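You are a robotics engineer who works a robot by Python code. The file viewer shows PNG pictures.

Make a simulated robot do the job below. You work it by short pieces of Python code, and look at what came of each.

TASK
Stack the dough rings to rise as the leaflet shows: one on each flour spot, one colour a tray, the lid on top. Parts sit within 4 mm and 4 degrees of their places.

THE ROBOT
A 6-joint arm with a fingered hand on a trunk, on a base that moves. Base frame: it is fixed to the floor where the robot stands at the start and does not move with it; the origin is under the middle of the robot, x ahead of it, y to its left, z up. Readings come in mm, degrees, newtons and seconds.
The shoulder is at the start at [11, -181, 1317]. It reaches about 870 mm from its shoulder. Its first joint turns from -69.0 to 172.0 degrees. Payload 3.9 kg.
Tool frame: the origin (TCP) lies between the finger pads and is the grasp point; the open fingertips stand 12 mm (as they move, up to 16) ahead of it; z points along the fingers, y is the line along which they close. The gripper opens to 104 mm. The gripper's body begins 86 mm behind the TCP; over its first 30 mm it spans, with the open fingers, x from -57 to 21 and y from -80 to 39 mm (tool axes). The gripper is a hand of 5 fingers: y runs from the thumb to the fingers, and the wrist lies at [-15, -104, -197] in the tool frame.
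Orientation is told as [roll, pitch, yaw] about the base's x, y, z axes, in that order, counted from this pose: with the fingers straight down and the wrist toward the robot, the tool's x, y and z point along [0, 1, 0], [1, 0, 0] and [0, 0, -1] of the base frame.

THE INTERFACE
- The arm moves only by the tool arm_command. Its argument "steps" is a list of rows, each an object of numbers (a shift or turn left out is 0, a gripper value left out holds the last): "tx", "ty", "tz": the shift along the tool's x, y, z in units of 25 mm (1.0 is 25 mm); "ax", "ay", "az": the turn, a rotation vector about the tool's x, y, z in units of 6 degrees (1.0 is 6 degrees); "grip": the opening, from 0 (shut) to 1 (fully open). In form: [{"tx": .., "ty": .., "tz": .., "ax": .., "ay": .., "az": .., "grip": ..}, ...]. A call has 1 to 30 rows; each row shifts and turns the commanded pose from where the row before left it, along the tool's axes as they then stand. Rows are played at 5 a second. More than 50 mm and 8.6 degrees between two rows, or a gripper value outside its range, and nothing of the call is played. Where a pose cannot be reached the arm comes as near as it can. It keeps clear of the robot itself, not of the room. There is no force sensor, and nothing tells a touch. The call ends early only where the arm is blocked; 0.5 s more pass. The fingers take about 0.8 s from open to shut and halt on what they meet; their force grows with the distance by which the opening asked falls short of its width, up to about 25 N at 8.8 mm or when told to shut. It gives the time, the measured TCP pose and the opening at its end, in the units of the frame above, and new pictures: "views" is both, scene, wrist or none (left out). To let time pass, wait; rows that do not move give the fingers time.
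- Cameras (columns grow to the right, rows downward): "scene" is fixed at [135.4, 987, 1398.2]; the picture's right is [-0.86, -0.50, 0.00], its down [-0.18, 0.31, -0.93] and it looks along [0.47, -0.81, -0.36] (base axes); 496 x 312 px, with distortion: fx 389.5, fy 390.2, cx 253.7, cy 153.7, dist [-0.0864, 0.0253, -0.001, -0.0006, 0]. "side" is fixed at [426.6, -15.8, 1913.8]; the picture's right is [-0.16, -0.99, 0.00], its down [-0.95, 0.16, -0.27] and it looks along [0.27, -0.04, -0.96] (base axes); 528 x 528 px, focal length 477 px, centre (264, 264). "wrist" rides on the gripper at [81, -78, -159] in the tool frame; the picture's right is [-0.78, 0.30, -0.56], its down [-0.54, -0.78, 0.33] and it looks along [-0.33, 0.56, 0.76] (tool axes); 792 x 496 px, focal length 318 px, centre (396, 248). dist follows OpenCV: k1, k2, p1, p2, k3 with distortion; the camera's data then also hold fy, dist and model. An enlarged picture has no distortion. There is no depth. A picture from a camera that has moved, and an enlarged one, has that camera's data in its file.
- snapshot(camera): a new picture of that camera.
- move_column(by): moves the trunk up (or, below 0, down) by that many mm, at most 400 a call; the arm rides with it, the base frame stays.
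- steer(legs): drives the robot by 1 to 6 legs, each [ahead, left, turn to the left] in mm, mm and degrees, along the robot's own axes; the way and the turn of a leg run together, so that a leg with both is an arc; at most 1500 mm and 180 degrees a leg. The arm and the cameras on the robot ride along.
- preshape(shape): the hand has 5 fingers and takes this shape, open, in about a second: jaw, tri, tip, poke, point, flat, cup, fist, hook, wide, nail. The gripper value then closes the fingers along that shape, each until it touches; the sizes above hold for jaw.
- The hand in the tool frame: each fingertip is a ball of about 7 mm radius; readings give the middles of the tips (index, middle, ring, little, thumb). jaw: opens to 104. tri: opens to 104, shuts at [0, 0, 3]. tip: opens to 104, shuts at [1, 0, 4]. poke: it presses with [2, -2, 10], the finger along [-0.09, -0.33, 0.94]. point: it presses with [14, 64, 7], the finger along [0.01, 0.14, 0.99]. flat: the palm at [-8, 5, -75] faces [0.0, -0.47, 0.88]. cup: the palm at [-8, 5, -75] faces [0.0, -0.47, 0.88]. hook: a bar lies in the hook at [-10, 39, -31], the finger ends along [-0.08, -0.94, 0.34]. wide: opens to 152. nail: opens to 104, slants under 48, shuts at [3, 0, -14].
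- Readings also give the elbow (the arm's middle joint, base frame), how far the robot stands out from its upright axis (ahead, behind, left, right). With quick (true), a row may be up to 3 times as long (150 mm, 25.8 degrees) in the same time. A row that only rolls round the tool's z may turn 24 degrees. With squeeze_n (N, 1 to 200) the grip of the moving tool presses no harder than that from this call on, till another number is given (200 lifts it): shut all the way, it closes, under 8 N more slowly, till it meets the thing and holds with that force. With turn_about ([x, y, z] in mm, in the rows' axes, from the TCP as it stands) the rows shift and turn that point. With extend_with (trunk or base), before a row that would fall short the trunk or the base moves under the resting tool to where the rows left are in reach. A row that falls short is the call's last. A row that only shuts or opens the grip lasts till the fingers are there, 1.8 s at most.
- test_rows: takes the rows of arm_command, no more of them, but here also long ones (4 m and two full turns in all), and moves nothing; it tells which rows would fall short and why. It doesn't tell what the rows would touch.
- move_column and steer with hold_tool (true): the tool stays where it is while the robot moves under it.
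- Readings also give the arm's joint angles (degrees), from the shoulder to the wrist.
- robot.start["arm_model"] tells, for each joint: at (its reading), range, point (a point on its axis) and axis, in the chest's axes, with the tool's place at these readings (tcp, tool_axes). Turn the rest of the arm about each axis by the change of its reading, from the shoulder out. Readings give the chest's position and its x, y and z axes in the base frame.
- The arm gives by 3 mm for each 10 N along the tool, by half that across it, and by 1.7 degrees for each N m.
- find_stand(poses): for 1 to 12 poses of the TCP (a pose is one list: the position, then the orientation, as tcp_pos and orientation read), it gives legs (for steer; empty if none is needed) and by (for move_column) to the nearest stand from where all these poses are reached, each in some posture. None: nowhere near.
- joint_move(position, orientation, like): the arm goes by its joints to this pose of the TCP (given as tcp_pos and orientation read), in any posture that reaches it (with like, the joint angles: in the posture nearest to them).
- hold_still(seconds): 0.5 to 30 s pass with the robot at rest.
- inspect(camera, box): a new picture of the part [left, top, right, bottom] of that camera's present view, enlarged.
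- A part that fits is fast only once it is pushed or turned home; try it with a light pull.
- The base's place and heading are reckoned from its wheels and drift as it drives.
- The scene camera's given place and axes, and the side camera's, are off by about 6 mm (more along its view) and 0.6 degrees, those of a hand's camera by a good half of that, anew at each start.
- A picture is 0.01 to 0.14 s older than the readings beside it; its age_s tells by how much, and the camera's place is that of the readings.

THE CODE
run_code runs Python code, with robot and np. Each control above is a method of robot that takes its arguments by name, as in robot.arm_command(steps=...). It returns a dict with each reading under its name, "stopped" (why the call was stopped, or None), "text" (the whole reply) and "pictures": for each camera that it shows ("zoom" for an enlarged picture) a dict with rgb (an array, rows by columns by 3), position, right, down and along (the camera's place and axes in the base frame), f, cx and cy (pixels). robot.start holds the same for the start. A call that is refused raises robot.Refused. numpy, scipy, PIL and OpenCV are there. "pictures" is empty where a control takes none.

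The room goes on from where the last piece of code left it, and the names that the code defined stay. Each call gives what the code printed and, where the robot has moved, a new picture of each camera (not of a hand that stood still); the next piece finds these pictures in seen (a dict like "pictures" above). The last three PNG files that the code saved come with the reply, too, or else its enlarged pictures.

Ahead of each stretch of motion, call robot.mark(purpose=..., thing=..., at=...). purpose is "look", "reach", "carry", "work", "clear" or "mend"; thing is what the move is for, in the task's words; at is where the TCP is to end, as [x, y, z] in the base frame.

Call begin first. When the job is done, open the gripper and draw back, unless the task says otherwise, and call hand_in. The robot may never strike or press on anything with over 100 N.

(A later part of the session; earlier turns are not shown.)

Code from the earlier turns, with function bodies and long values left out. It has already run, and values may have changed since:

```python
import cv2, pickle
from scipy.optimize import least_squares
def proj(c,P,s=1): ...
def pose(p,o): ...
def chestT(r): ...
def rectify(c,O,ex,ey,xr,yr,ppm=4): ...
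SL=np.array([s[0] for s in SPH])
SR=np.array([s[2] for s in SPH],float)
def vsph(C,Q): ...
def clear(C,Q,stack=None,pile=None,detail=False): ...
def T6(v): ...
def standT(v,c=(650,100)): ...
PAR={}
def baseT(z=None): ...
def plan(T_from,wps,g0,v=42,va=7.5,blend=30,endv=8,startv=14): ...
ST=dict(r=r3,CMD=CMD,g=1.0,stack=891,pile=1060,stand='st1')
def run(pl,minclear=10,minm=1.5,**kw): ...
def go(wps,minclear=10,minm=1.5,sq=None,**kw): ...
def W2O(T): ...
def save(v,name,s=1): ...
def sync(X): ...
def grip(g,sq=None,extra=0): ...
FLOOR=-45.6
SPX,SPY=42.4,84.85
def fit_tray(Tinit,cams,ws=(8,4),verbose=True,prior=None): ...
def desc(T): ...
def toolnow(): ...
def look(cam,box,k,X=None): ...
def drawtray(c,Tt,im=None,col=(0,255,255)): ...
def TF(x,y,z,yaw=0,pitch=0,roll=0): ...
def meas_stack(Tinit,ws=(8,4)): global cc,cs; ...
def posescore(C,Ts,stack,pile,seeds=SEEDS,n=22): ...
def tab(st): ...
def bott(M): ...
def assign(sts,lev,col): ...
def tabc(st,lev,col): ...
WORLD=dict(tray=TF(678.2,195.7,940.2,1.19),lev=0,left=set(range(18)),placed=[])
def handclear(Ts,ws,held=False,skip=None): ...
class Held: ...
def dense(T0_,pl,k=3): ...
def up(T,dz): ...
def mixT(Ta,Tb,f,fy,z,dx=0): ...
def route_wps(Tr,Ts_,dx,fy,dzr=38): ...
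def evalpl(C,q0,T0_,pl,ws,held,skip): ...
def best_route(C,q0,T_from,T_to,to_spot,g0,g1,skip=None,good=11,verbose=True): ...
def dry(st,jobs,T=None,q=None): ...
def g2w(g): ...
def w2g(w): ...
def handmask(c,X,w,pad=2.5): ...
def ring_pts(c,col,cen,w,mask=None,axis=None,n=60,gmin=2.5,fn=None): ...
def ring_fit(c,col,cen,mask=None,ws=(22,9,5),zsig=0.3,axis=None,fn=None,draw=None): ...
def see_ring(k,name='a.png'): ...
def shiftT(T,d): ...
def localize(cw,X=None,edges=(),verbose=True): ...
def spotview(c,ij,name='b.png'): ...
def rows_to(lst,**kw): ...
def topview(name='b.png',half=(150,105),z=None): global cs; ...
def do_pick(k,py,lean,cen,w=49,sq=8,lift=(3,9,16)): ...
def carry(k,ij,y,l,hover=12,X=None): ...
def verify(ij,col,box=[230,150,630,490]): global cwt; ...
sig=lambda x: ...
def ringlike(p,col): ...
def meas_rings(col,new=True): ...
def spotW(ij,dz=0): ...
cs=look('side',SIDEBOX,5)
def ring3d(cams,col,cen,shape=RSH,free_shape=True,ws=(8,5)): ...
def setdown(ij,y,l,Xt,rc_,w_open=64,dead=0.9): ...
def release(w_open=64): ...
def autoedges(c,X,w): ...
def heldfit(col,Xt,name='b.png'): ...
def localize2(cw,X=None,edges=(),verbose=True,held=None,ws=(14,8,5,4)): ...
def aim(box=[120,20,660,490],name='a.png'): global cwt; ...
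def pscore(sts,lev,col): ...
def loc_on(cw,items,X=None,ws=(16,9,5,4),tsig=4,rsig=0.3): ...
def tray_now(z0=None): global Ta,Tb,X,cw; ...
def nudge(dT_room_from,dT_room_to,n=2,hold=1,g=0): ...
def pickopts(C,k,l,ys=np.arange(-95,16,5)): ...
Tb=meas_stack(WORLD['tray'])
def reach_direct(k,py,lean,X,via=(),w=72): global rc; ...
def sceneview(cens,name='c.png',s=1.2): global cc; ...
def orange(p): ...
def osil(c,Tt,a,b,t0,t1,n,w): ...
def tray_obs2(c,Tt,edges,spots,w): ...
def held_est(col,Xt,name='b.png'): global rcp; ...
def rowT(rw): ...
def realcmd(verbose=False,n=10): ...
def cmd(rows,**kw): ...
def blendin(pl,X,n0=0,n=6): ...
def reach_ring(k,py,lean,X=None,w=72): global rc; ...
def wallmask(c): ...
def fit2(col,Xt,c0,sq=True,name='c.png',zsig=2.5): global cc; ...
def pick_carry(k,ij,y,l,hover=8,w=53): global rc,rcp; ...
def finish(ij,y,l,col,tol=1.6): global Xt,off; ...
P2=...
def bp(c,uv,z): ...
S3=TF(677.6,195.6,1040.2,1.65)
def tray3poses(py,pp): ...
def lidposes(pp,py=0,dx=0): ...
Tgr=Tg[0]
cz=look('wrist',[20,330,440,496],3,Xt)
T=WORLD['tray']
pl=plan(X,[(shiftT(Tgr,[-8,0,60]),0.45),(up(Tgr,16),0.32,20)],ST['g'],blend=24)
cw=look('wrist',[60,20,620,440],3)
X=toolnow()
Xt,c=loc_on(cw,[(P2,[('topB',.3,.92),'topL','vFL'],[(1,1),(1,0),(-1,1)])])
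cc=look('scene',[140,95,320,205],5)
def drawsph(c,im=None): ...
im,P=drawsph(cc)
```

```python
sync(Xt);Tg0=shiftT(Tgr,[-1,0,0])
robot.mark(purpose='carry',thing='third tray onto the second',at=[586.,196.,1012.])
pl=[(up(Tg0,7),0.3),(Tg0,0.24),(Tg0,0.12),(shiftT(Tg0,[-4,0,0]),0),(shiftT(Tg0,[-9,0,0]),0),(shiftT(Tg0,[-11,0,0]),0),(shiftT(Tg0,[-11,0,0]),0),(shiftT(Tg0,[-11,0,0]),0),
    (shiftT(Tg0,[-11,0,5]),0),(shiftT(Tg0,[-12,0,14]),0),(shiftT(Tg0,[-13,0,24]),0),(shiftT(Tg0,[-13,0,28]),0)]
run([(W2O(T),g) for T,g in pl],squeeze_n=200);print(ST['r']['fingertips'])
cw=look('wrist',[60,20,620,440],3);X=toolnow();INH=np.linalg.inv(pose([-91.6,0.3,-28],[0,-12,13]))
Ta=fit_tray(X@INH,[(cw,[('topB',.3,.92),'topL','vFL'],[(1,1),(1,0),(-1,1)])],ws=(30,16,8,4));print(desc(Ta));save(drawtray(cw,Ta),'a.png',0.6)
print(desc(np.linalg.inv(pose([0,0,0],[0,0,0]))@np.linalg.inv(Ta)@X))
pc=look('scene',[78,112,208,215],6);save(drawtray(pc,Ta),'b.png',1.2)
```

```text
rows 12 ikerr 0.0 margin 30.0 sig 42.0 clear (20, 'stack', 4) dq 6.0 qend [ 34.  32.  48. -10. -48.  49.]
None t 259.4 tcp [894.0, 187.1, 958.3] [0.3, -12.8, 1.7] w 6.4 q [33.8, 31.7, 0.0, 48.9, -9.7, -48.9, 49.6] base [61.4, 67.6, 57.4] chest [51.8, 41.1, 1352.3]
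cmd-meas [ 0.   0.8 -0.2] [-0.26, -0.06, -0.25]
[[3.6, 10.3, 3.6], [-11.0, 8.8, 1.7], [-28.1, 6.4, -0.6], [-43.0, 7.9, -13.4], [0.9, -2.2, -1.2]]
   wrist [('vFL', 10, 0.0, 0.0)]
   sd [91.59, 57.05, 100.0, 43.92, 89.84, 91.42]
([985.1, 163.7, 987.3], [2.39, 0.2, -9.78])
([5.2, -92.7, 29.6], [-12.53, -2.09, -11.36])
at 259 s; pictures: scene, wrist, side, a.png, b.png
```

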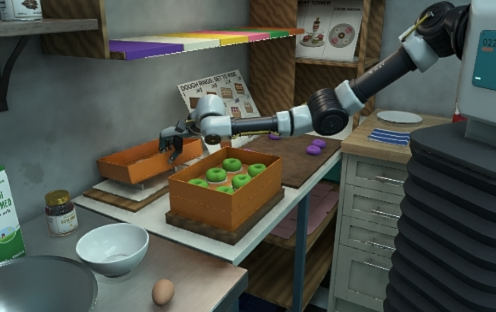

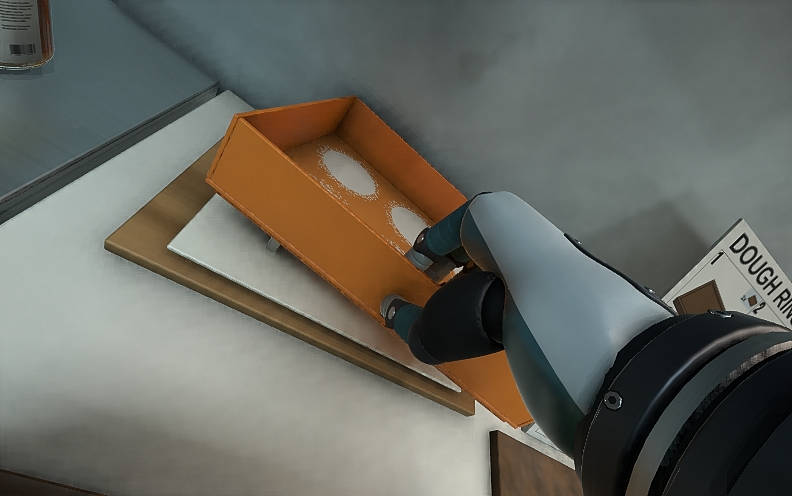

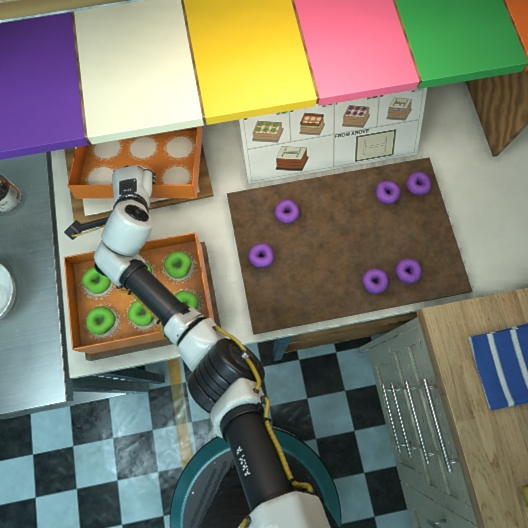

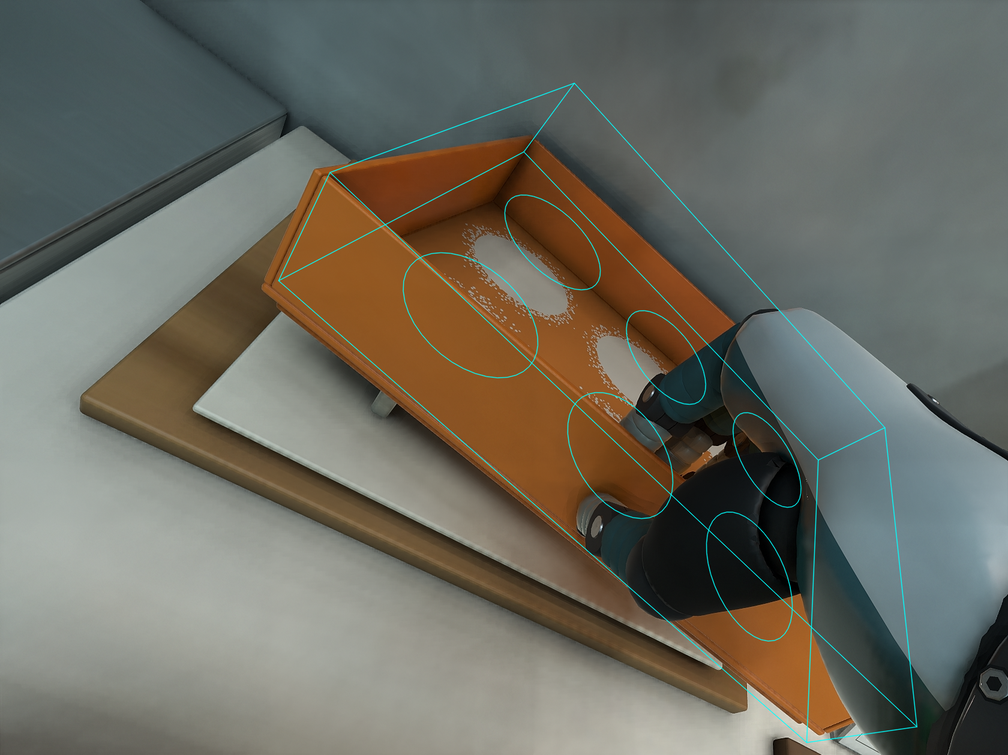

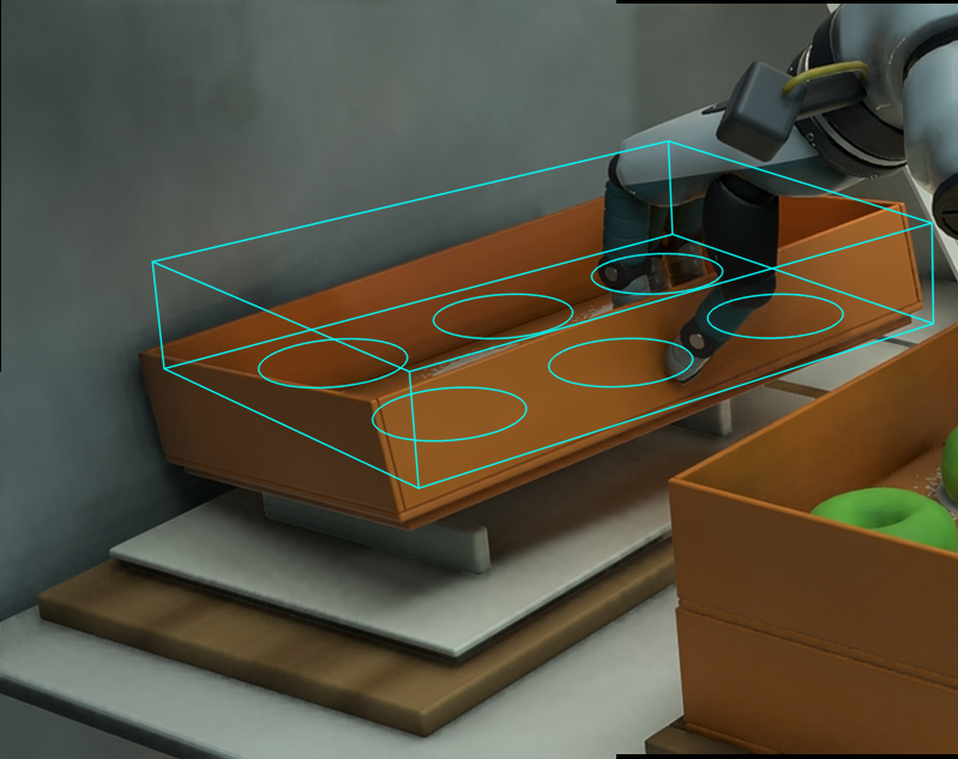

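```python
T0_=TF(993,172,968,-7,9,-2)
def corners_fit(T0_,obs):
    K=dict(FLt=(-94,134,-0.5),BLt=(94,134,-0.5),FRt=(-94,-134,-0.5),FLb=(-94,134,-49.5),BLb=(94,134,-49.5),FRb=(-94,-134,-49.5),BRt=(94,-134,-0.5))
    f=lambda x:np.concatenate([proj(c,((T0_@T6(x))@np.r_[K[k],1])[None,:3])[0]-np.array(uv) for c,k,uv in obs])
    s=least_squares(f,np.zeros(6));print(s.fun.round());return T0_@T6(s.x)
obs=[(pc,'FLt',(375/1.2,402/1.2)),(pc,'BLt',(139/1.2,353/1.2)),(pc,'FRt',(904/1.2,203/1.2)),(pc,'FLb',(403/1.2,517/1.2)),(pc,'FRb',(920/1.2,304/1.2)),(cw,'FLt',(318/.6,170/.6)),(cw,'BLt',(531/.6,136/.6)),(cw,'FLb',(265/.6,286/.6))]
Ta=corners_fit(T0_,obs);print(desc(Ta))
Ta=fit_tray(Ta,[(cw,[('topB',.4,.92),'topL','vFL'],[(1,1),(1,0)]),(pc,[('topB',.4,.92),'vBL'],[])],ws=(8,4));print(desc(Ta));save(drawtray(cw,Ta),'a.png',0.6);save(drawtray(pc,Ta),'b.png',1.2)
print('hand in tray',desc(np.linalg.inv(pose([0,0,0],[0,0,0]))@np.linalg.inv(Ta)@X))
print('BL top corner',Ta@[94.7,134.6,0,1]);print('foot corners z',[(Ta@[a,b,-56,1])[:3].round() for a in(-90,45,90) for b in(-75,75)])
```

```text
[-2. -1.  0.  1. -1. -1. -0.  3.  3.  2.  2. -2. -0. -2. -1.  3.]
([996.5, 169.4, 970.6], [-2.42, 9.45, -10.82])
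   wrist [('topB', 9, -0.0, 0.2), ('topL', 10, -0.3, 0.3), ('vFL', 10, -0.1, 0.5), ((1, 1), 25, -0.7, 1.1), ((1, 0), 14, 0.8, 1.4)]
   scene [('topB', 10, -0.0, 0.2), ('vBL', 10, -0.6, 0.6)]
   sd [0.32, 0.17, 0.25, 0.11, 0.1, 0.16]
([996.1, 170.0, 969.7], [-2.56, 9.05, -11.32])
hand in tray ([-3.1, -99.4, 27.5], [-22.19, 0.77, -12.78])
BL top corner [1113.3  283.7  948.9    1. ]
foot corners z [array([886., 113., 932.]), array([914., 260., 925.]), array([1016.,   87.,  911.]), array([1045.,  234.,  904.]), array([1060.,   78.,  904.]), array([1088.,  225.,  897.])]
at 259 s; pictures: a.png, b.png
```

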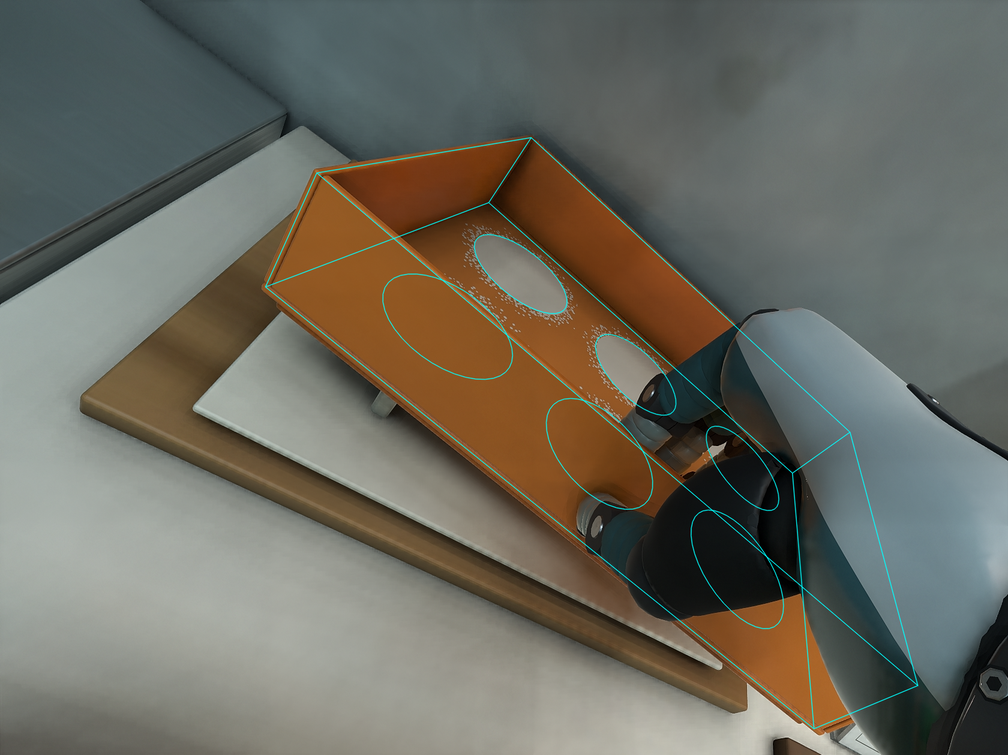

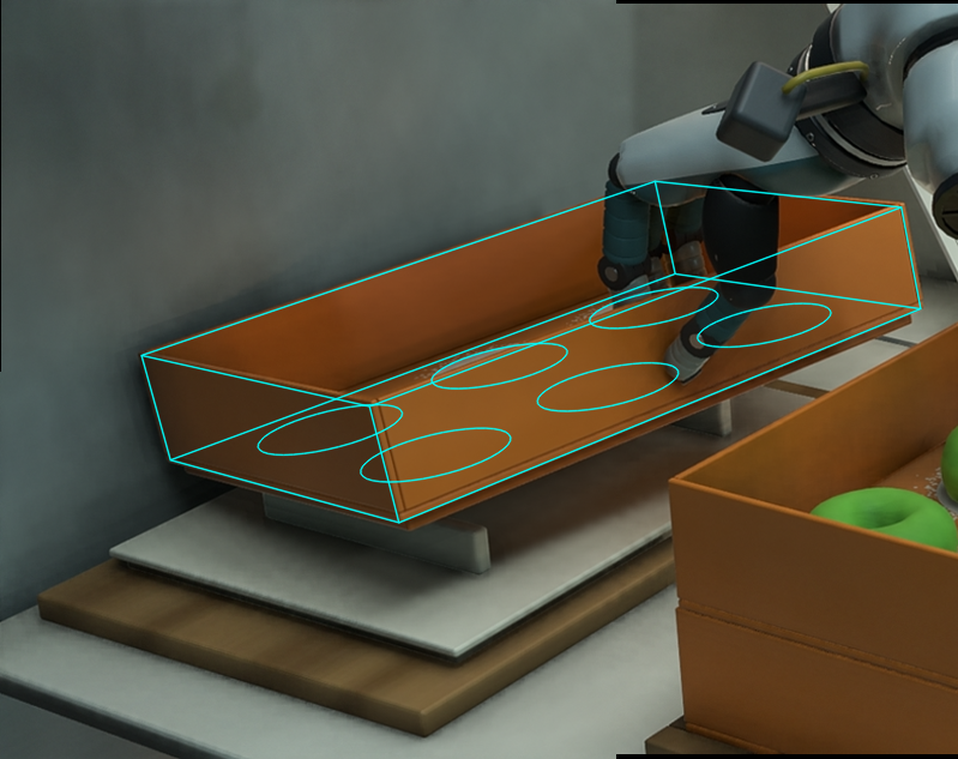

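```python
C=standT(PAR[ST['stand']])@chestT(ST['r'])
for ty in (-4,-8):
  for pp in (-14,-15.5,-17):
    Tt=TF(990,176,958.2,ty);G=Tt@pose([-91.3,0,-28],[0.3,pp,12]);s,q=posescore(C,[G,S3@pose([-91.3,0,-28],[0,pp+2,12])],991,900);print(ty,pp,G[:3,3].round(),s.round(),clear(C,q[:1],991,900,True))
```

```text
-4 -14 [899. 182. 930.] [15. 15.] [(22, 'stack', 4)]
-4 -15.5 [899. 182. 930.] [10. 14.] [(16, 'stack', 4)]
-4 -17 [899. 182. 930.] [ 6. 14.] [(9, 'stack', 4)]
-8 -14 [900. 189. 930.] [12. 15.] [(18, 'stack', 4)]
-8 -15.5 [900. 189. 930.] [ 8. 14.] [(11, 'stack', 4)]
-8 -17 [900. 189. 930.] [ 3. 14.] [(5, 'stack', 4)]
at 259 s; pictures: none, as the robot has not moved
```

```python
X=toolnow();X=shiftT(X,[1.2,-0.3,0])
Gd=pose([892,182,930.5],[0.3,-15,8])
robot.mark(purpose='mend',thing='third tray, set back and grip anew',at=[float(a) for a in Gd[:3,3]])
pl=plan(X,[(Gd,0,8)],0,va=1.6,startv=7,endv=5);pl+=[(Gd,0.0),(Gd,0.14),(Gd,0.24)]
sync(X);run([(W2O(T),g) for T,g in pl]);print(ST['r']['fingertips'])
cw=look('wrist',[60,20,620,440],3);X=toolnow();pc=look('scene',[78,112,208,215],6);ps=look('side',[50,115,225,230],5)
Ta=TF(991,175,958.2,-5);save(drawtray(cw,Ta),'a.png',0.6);save(drawtray(pc,Ta),'b.png',1.2)
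```

```text
rows 26 ikerr 0.0 margin 44.0 sig 66.0 clear (17, 'stack', 4) dq 2.0 qend [ 30.  32.  47.  -7. -39.  46.]
None t 265.9 tcp [890.3, 183.0, 930.9] [0.1, -15.3, 8.5] w 25.0 q [28.9, 32.3, 0.0, 49.2, -7.6, -39.9, 46.8] base [61.4, 67.6, 57.4] chest [51.0, 42.3, 1352.1]
cmd-meas [ 1.   0.2 -0.4] [0.3, 0.12, 0.3]
[[6.0, 19.0, 3.8], [-10.3, 20.3, 3.9], [-27.4, 20.3, 0.3], [-41.8, 22.5, -11.6], [0.6, -20.0, 2.9]]
at 266 s; pictures: scene, wrist, side, a.png, b.png
```

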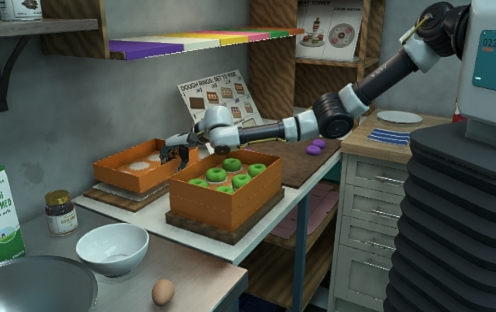

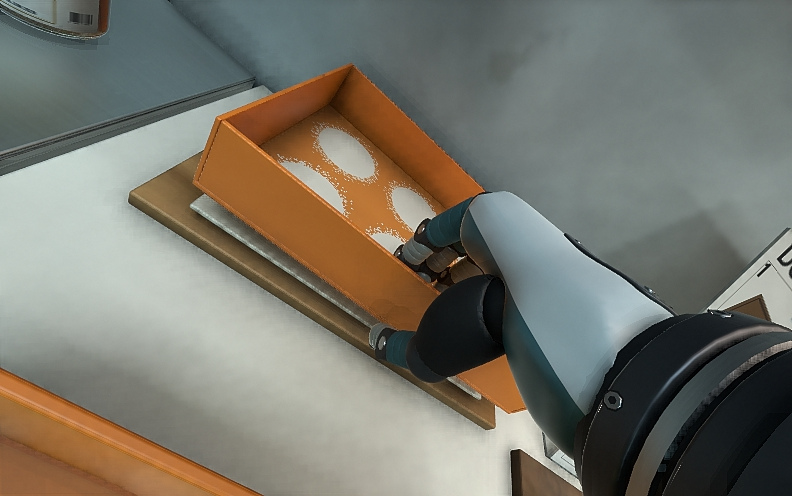

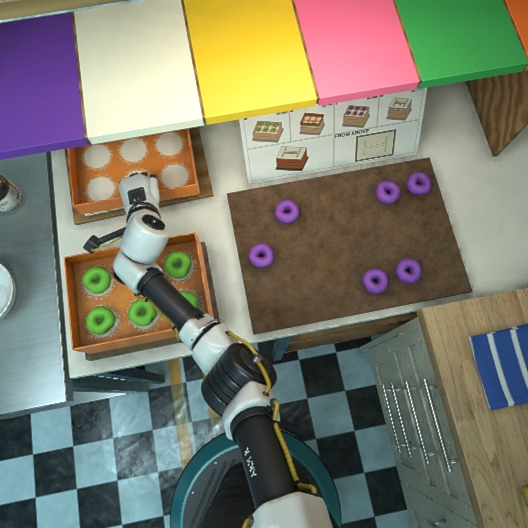

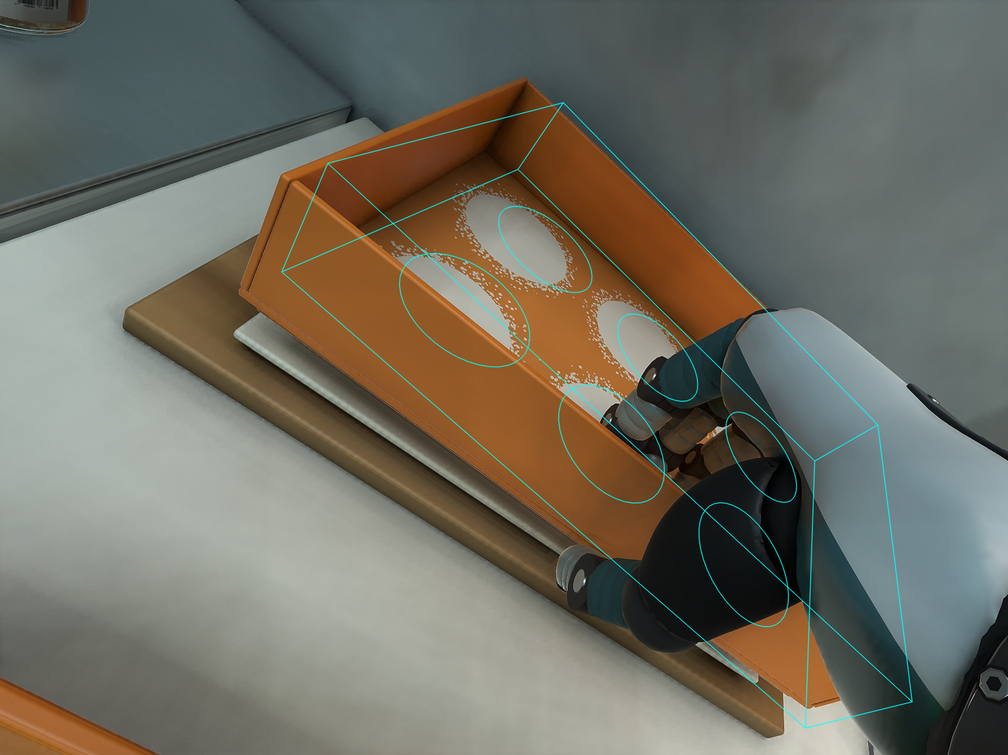

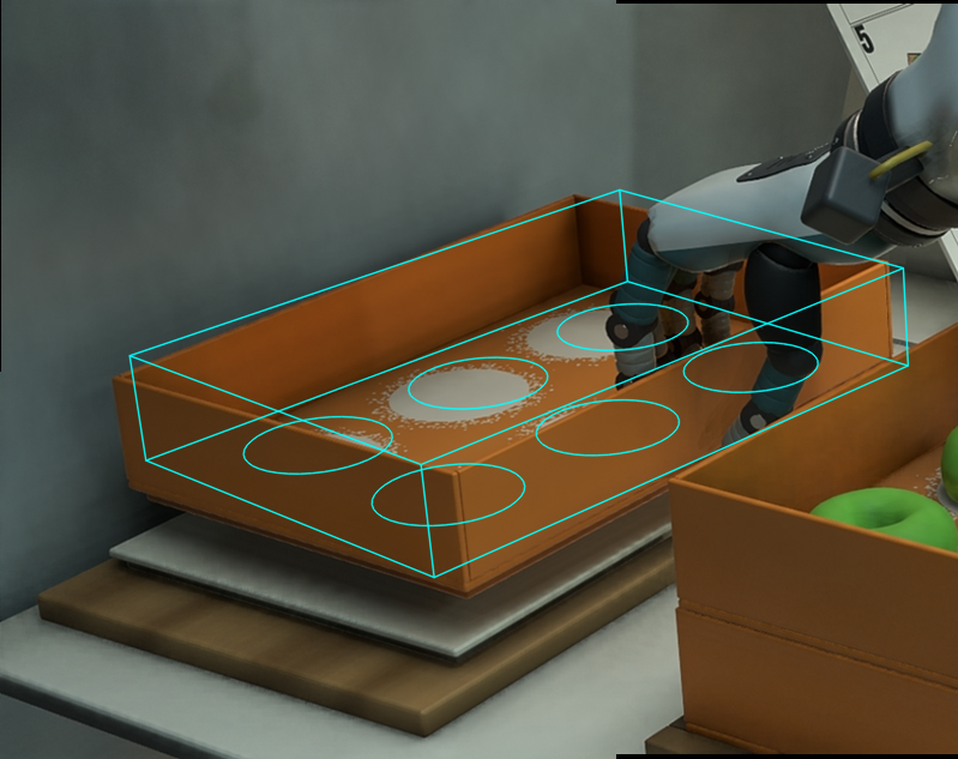

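```python
obs=[(pc,'FLt',(457/1.2,472/1.2)),(pc,'BLt',(114/1.2,378/1.2)),(pc,'FRt',(886/1.2,264/1.2)),(pc,'BRt',(576/1.2,196/1.2)),(pc,'BLb',(130/1.2,486/1.2)),(cw,'FLt',(283/.6,176/.6)),(cw,'BLt',(525/.6,81/.6)),(cw,'FLb',(242/.6,291/.6))]
Ta=corners_fit(TF(991,185,958.2,2),obs);print(desc(Ta))
P3=fit_tray(Ta,[(ps,[('topL',.6,.95)],[(-1,1),(-1,-1)]),(pc,[('topB',.1,.9),'vBL'],[(1,0)])],ws=(10,6,4));print(desc(P3))
Xt,c=loc_on(cw,[(P3,[('topB',.3,.92),'topL','vFL'],[(1,1),(1,0),(-1,1)])])
print('hand in tray',(np.linalg.inv(P3)@Xt)[:3,3],desc(np.linalg.inv(pose([0,0,0],[0,0,0]))@np.linalg.inv(P3)@Xt)[1]);save(drawtray(c,P3),'a.png',0.6)
```

```text
[-4.  2.  0.  1.  2. -0.  1.  0.  1.  2.  3. -2.  1. -4. -2.  3.]
([988.1, 184.4, 957.7], [0.05, 0.05, 0.78])
   side [('topL', 10, 0.1, 0.2), ((-1, 1), 23, -0.2, 0.4), ((-1, -1), 14, 0.2, 0.4)]
   scene [('topB', 10, 0.0, 0.1), ('vBL', 10, -0.4, 0.4), ((1, 0), 31, 0.0, 0.3)]
   sd [0.19, 0.14, 0.22, 0.15, 0.19, 0.14]
([987.1, 185.3, 958.1], [0.02, -0.34, 1.08])
   [('topB', 8, 0.1, 0.1), ('topL', 10, -0.0, 0.1), ('vFL', 10, -0.0, 0.3), ((1, 1), 25, -0.0, 0.4), ((1, 0), 18, 0.2, 0.3), ((-1, 1), 8, 0.0, 0.5)]
true-read [ 0.5  0.7 -1.2] [0.02, -0.38, 0.18] sd [0.19, 0.25, 0.39, 0.09, 0.1, 0.08]
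hand in tray [-95.8  -1.  -27.8] [-15.34, 0.09, -7.43]
at 266 s; pictures: a.png
```

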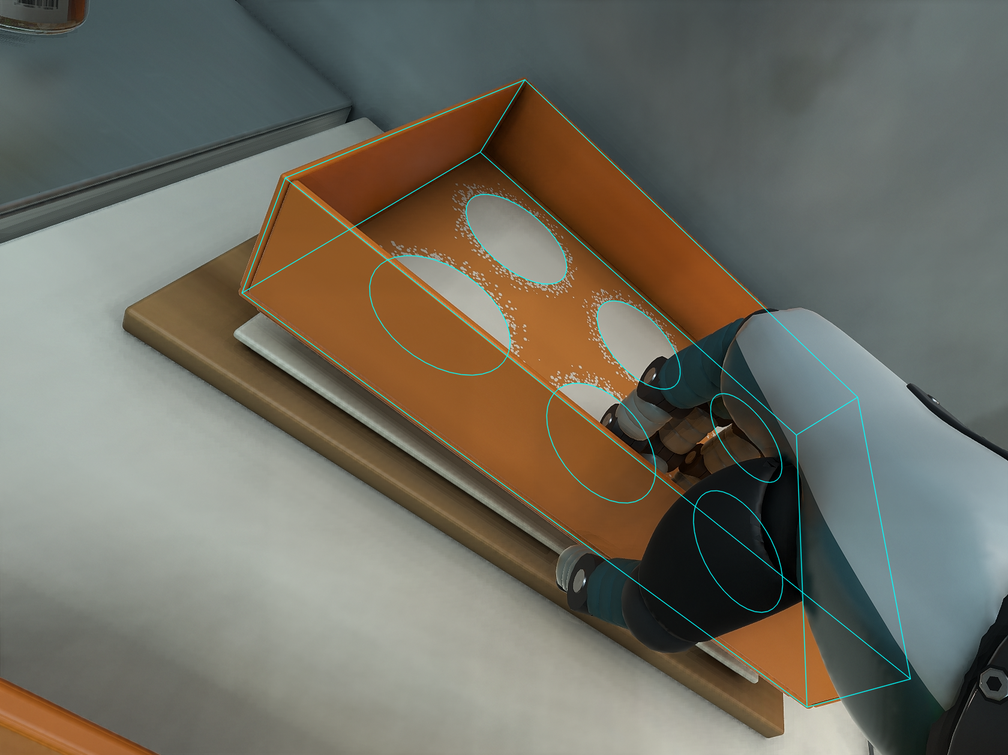

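```python
G=P3@pose([-91.3,0.3,-27.8],[0.3,-16.3,8]);sync(Xt)
run([(W2O(G),0.28),(W2O(G),0.28)],minclear=8)
r=grip(0,200)
assert r['gripper_width']<3.5
robot.mark(purpose='carry',thing='third tray onto the second',at=[586.,196.,1012.])
go([(up(ST['CMD'],27),0,12)],startv=8,minclear=8)
cw=look('wrist',[60,20,620,440],3);X=toolnow();INH=np.linalg.inv(pose([-91.6,0.3,-28],[0,-15,12]))
pc=look('scene',[78,112,208,215],6);save(drawtray(pc,X@INH),'b.png',1.0)
Ta=fit_tray(X@INH,[(cw,[('topB',.3,.92),'topL','vFL'],[(1,1),(1,0),(-1,1)])],ws=(30,16,8,4));print(desc(Ta));save(drawtray(cw,Ta),'a.png',0.6)
print(desc(np.linalg.inv(pose([0,0,0],[0,0,0]))@np.linalg.inv(Ta)@X));save(drawtray(pc,Ta),'b.png',1.2)
```

```text
rows 2 ikerr 0.0 margin 43.0 sig 61.0 clear (11, 'stack', 4) dq 4.0 qend [ 30.  32.  45.  -8. -36.  47.]
None t 266.6 tcp [895.4, 186.0, 930.4] [0.4, -16.1, 9.0] w 28.8 q [30.0, 32.2, 0.0, 47.1, -8.0, -37.7, 46.5] base [61.4, 67.6, 57.4] chest [51.1, 42.3, 1352.1]
cmd-meas [-0.2 -0.9 -0.7] [-0.54, -0.05, -0.27]
None t 268.7 tcp [895.3, 186.3, 930.1] [0.4, -16.0, 9.0] w 0.3 q [30.1, 32.2, 0.0, 47.0, -7.8, -37.8, 46.3] base [61.4, 67.6, 57.4] chest [51.3, 42.4, 1352.1]
[[5.7, 5.0, 4.1], [-11.2, 2.9, 1.6], [-26.7, -0.1, 0.2], [-42.2, 0.5, -12.2], [0.7, -7.4, 2.4]]
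rows 3 ikerr 0.0 margin 45.0 sig 64.0 clear (20, 'stack', 4) dq 3.0 qend [ 29.  34.  52.  -5. -41.  45.]
None t 269.7 tcp [896.2, 185.0, 956.7] [0.4, -15.8, 9.0] w 0.3 q [29.1, 33.9, 0.0, 53.4, -4.5, -43.3, 44.3] base [61.4, 67.6, 57.4] chest [51.5, 42.2, 1352.1]
cmd-meas [-1.   0.1  0. ] [-0.84, -0.05, -0.28]
   wrist [('topB', 9, 0.0, 0.1), ('topL', 10, -0.1, 0.1), ('vFL', 10, 0.1, 0.1), ((1, 1), 26, 0.0, 0.4), ((1, 0), 17, 0.2, 0.3), ((-1, 1), 11, 0.2, 0.6)]
   sd [0.27, 0.16, 0.22, 0.09, 0.09, 0.1]
([987.9, 181.2, 986.4], [-0.4, -0.98, -1.73])
([-0.0, -91.5, 28.1], [-14.91, 0.95, -10.64])
at 270 s; pictures: scene, wrist, side, a.png, b.png
```

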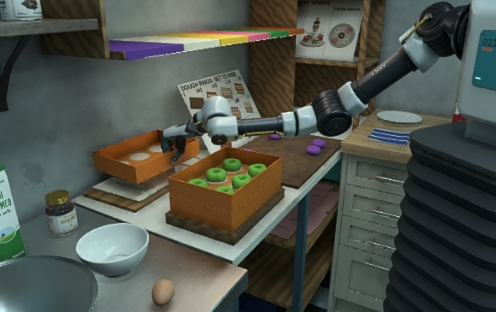

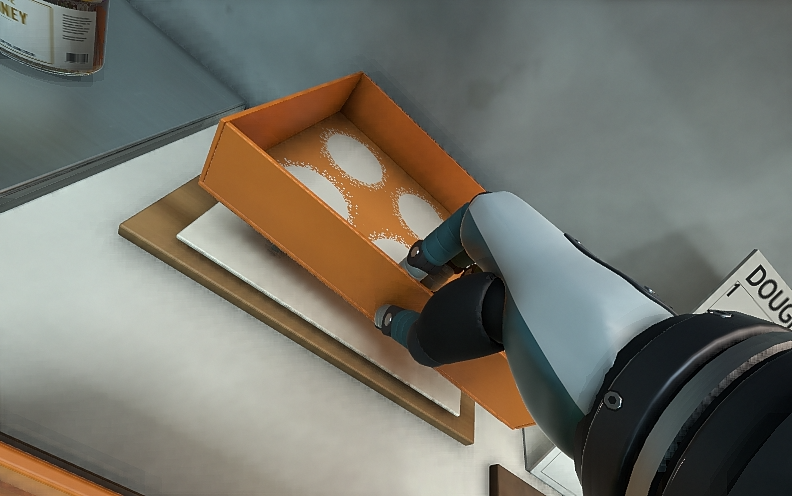

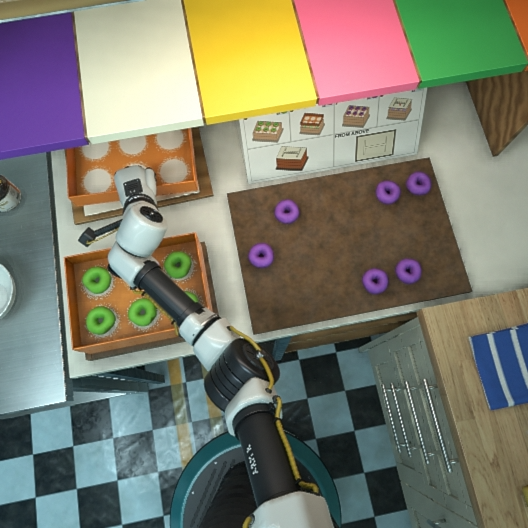

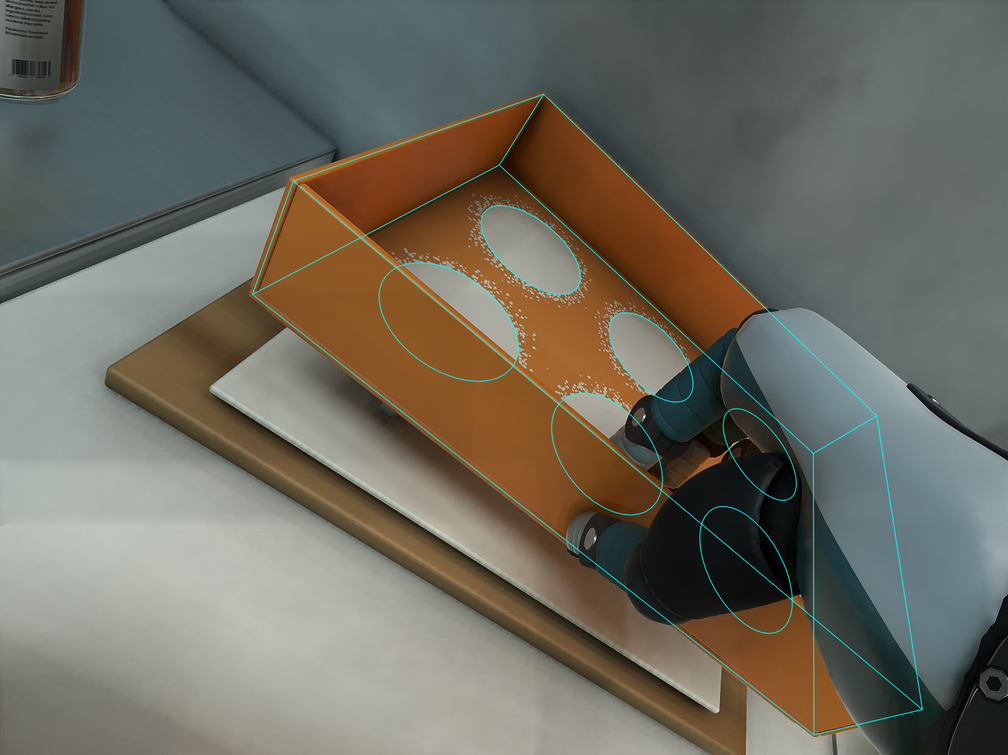

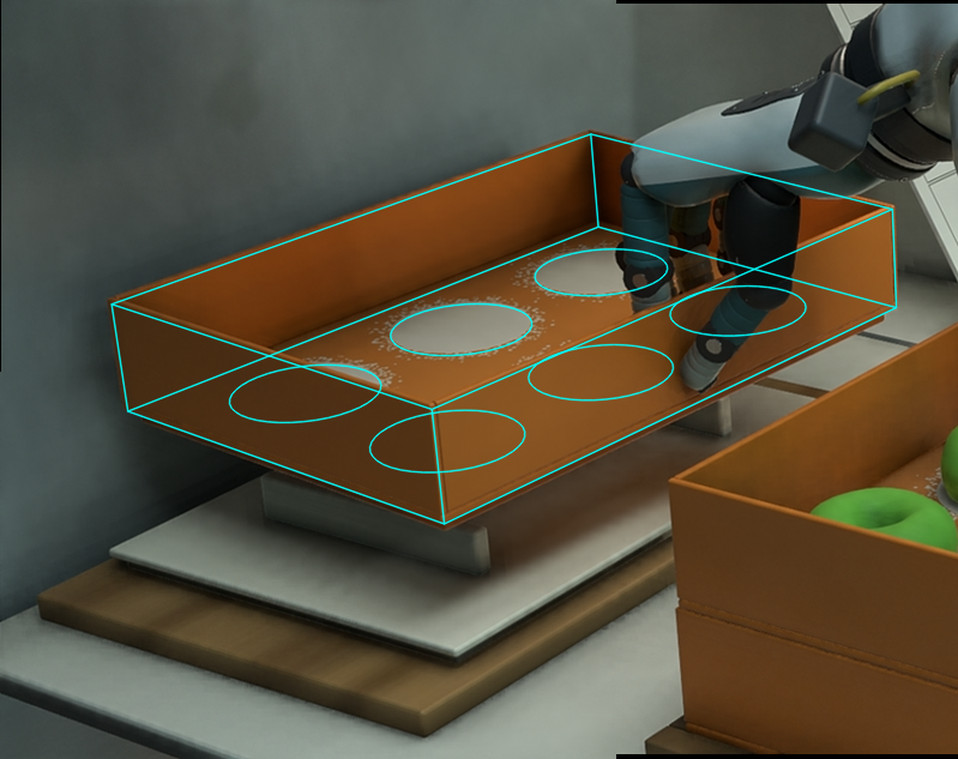

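```python
INH=np.linalg.inv(X)@Ta;IHn=np.linalg.inv(INH)
S3=TF(677.4,195.5,1040.2,1.6)
pl=plan(X,[(TF(950,186,1069,-0.5)@IHn,0,26),(TF(770,194,1069,1.4)@IHn,0,34),(up(S3,15)@IHn,0,24)],0,blend=[36,40],va=4,startv=8,endv=6)
print([(round((T@INH)[0,3]),round((T@INH)[2,3])) for T,g in pl])
ST['stack']=991;run(blendin(pl,X,0,4))
SIDEBOX=[45,215,225,368];SCENEBOX=[155,105,300,235]
tray_now();save(drawtray(cs,Tb),'a.png',1.1);save(drawtray(cc,Tb),'b.png',1.3)
print('realcmd-meas',(realcmd()[:3,3]-ST['r']['tcp_pos']).round(1))
```

```text
[(983, 997), (973, 1018), (963, 1040), (950, 1057), (929, 1067), (898, 1069), (865, 1069), (833, 1069), (801, 1069), (772, 1068), (749, 1066), (727, 1063), (704, 1059), (686, 1056), (677, 1055)]
rows 15 ikerr 0.0 margin 14.0 sig 60.0 clear (54, 'stack', 4) dq 8.0 qend [ -7.  15. 127. -23. -84.  47.]
None t 273.7 tcp [584.6, 195.3, 1027.4] [1.1, -14.6, 12.1] w 0.3 q [-5.7, 14.3, 0.0, 127.3, -23.2, -85.1, 45.7] base [61.4, 67.6, 57.4] chest [48.2, 41.6, 1352.4]
cmd-meas [ 0.5 -2.2 -0.3] [-0.3, -0.09, -0.08]
wrist ([677.4, 197.0, 1053.9], [0.03, 0.86, 1.25])
   side [('topL', 10, -0.5, 0.5), ('topB', 10, -0.6, 0.6), ((-1, -1), 15, 0.2, 0.3), ((-1, 0), 11, 0.3, 0.4), ((-1, 1), 19, -0.6, 0.6), ((1, -1), 22, -0.2, 0.5), ((1, 0), 16, 0.1, 0.3), ((1, 1), 15, -0.2, 0.4)]
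   scene [('topB', 10, -0.3, 0.3), ('topR', 8, 0.7, 0.7), ('vBL', 10, -0.7, 0.7), ((-1, 0), 6, -0.1, 0.2), ((1, -1), 28, -0.2, 0.3), ((1, 0), 18, -0.0, 0.2)]
   sd [0.12, 0.12, 0.15, 0.09, 0.14, 0.05]
fixed ([679.0, 196.4, 1053.6], [0.05, 0.6, 1.34])
realcmd-meas [ 0.5 -1.7 -0.1]
at 274 s; pictures: scene, wrist, side, a.png, b.png
```

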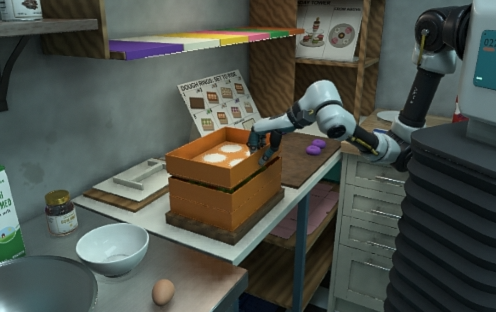

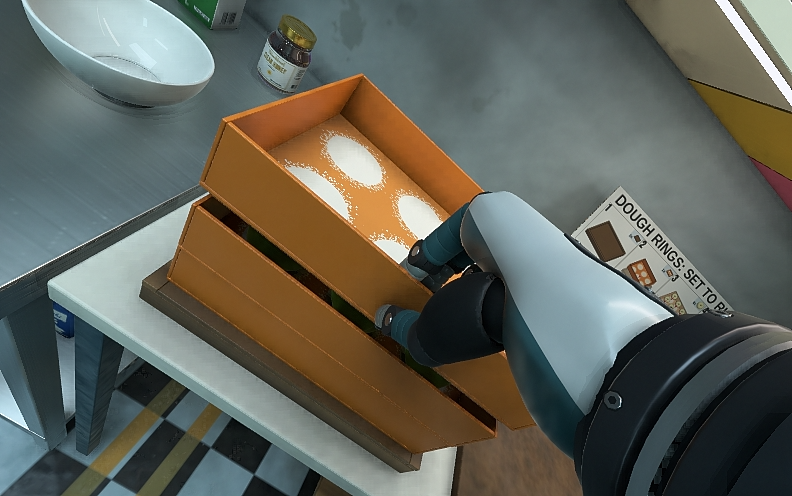

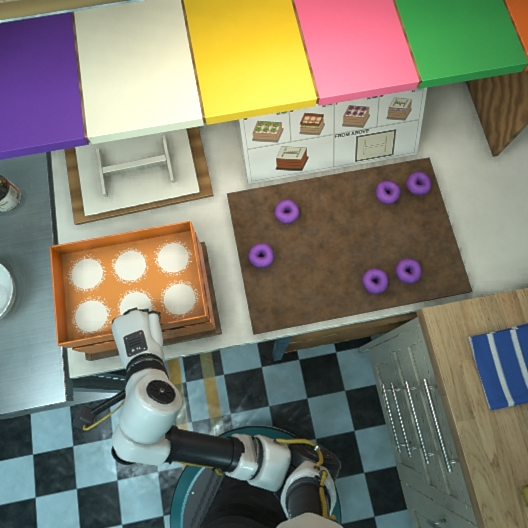

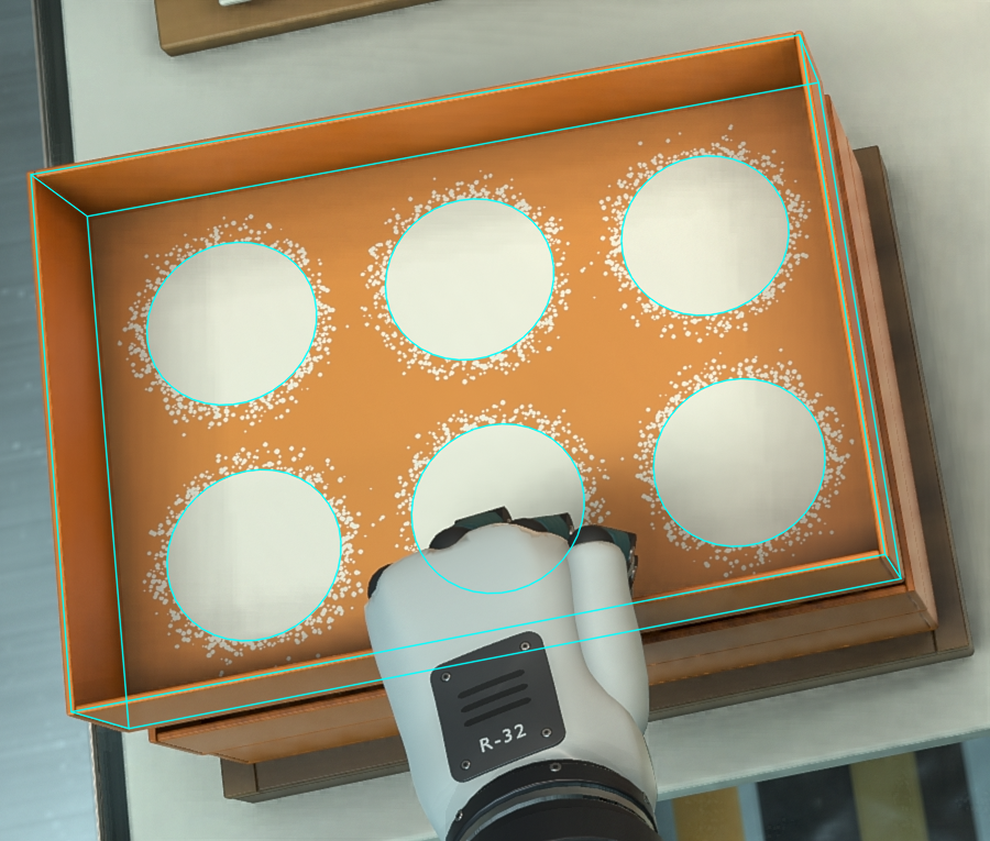

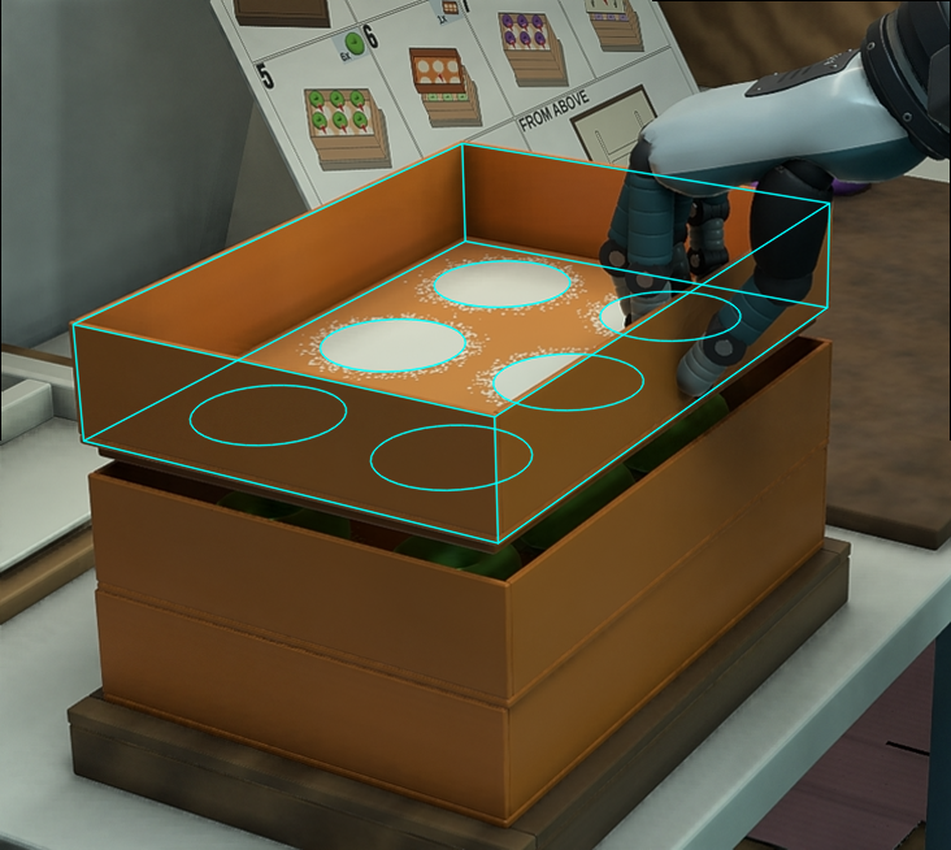

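```python
nudge(TF(679.0,196.4,1053.6,1.32,0.65,0.05),TF(677.2,196.2,1048.6,1.55,0,0),n=3,hold=1)
INH=np.linalg.inv(X)@Ta
tray_now();print('realcmd-meas',(realcmd()[:3,3]-ST['r']['tcp_pos']).round(1))
```

```text
rows 4 ikerr 0.0 margin 14.0 sig 66.0 clear (83, 'stack', 6) dq 2.0 qend [ -8.  15. 126. -23. -82.  47.]
None t 274.6 tcp [582.7, 195.3, 1021.3] [0.6, -15.3, 12.8] w 0.3 q [-6.8, 13.5, 0.0, 126.8, -24.3, -83.1, 45.4] base [61.4, 67.6, 57.4] chest [48.1, 41.5, 1352.4]
cmd-meas [ 1.  -2.8 -0.3] [-0.24, 0.12, 0.33]
wrist ([678.0, 198.1, 1047.2], [-0.1, -0.16, 3.56])
   side [('topL', 10, -0.5, 0.5), ('topB', 10, -0.5, 0.5), ((-1, -1), 15, 0.2, 0.4), ((-1, 0), 11, 0.4, 0.4), ((-1, 1), 20, -0.5, 0.7), ((1, -1), 20, -0.3, 0.4), ((1, 0), 16, 0.1, 0.3), ((1, 1), 14, -0.3, 0.4)]
   scene [('topB', 10, -0.4, 0.4), ('topR', 8, 0.8, 0.8), ('vBL', 10, -1.0, 1.0), ((-1, 0), 6, -0.1, 0.2), ((1, -1), 26, -0.2, 0.4), ((1, 0), 18, -0.1, 0.2)]
   sd [0.13, 0.13, 0.15, 0.09, 0.15, 0.06]
fixed ([676.9, 197.9, 1048.4], [-0.44, 0.1, 2.52])
realcmd-meas [ 0.8 -1.9  0. ]
at 275 s; pictures: scene, wrist, side, 1306_zoom.png, 1307_zoom.png, 1308_zoom.png
```

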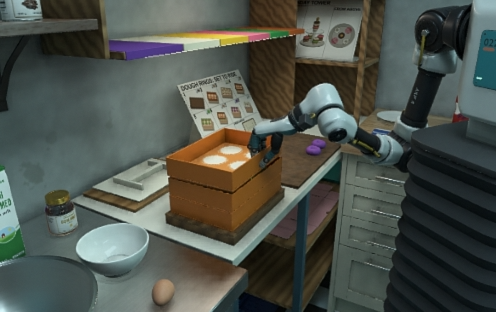

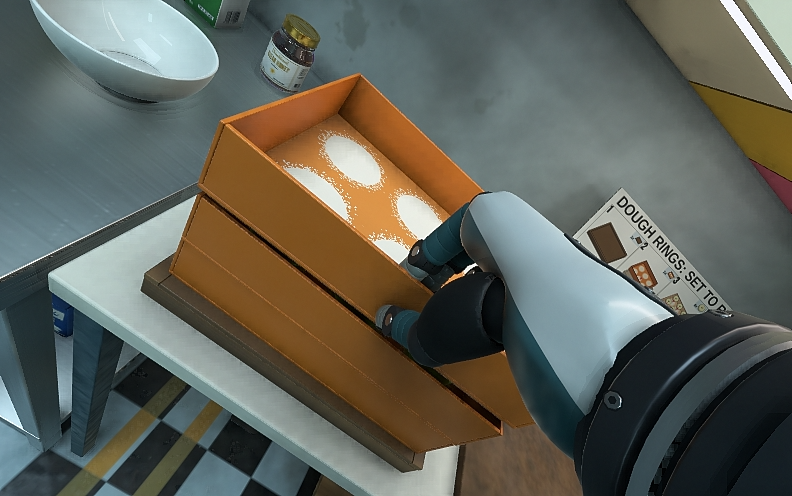

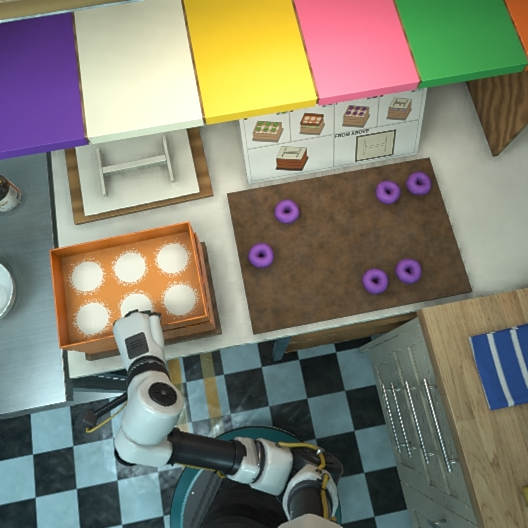

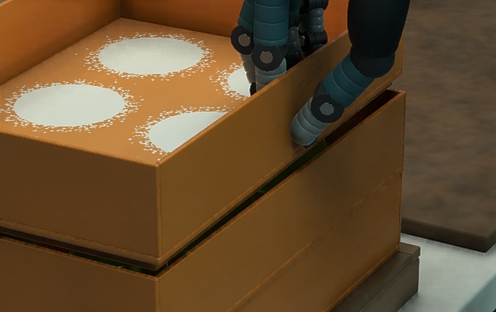

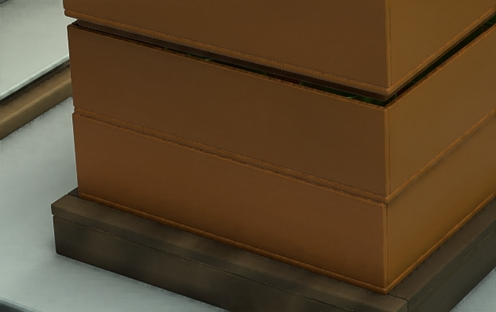

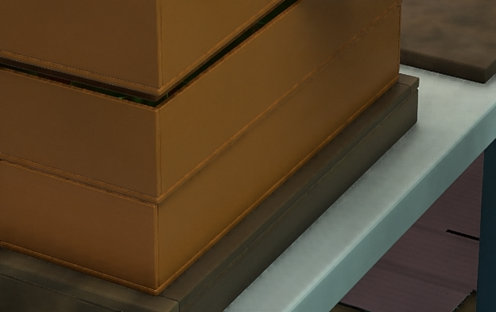

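```python
ST['r']=robot.snapshot(camera='wrist');print(ST['r']['tcp_pos'],ST['r']['orientation'],ST['r']['time_s'])
cw=look('wrist',[60,20,620,440],3);X=toolnow()
Ta=fit_tray(X@INH,[(cw,[('topB',.3,.92),'topL','vFL'],[(1,1),(1,0),(-1,1)])],ws=(20,12,8,4));print('wrist',desc(Ta))
Tb=meas_stack(Ta,ws=(12,8,4));save(drawtray(cw,Ta),'a.png',0.6);save(drawtray(cc,Tb),'b.png',1.3)
```

```text
Traceback (most recent call last):
  File "code167", line 1, in <module>
    ST['r']=robot.snapshot(camera='wrist');print(ST['r']['tcp_pos'],ST['r']['orientation'],ST['r']['time_s'])
                                                 ~~~~~~~^^^^^^^^^^^
KeyError: 'tcp_pos'
at 275 s; pictures: none, as the robot has not moved
```

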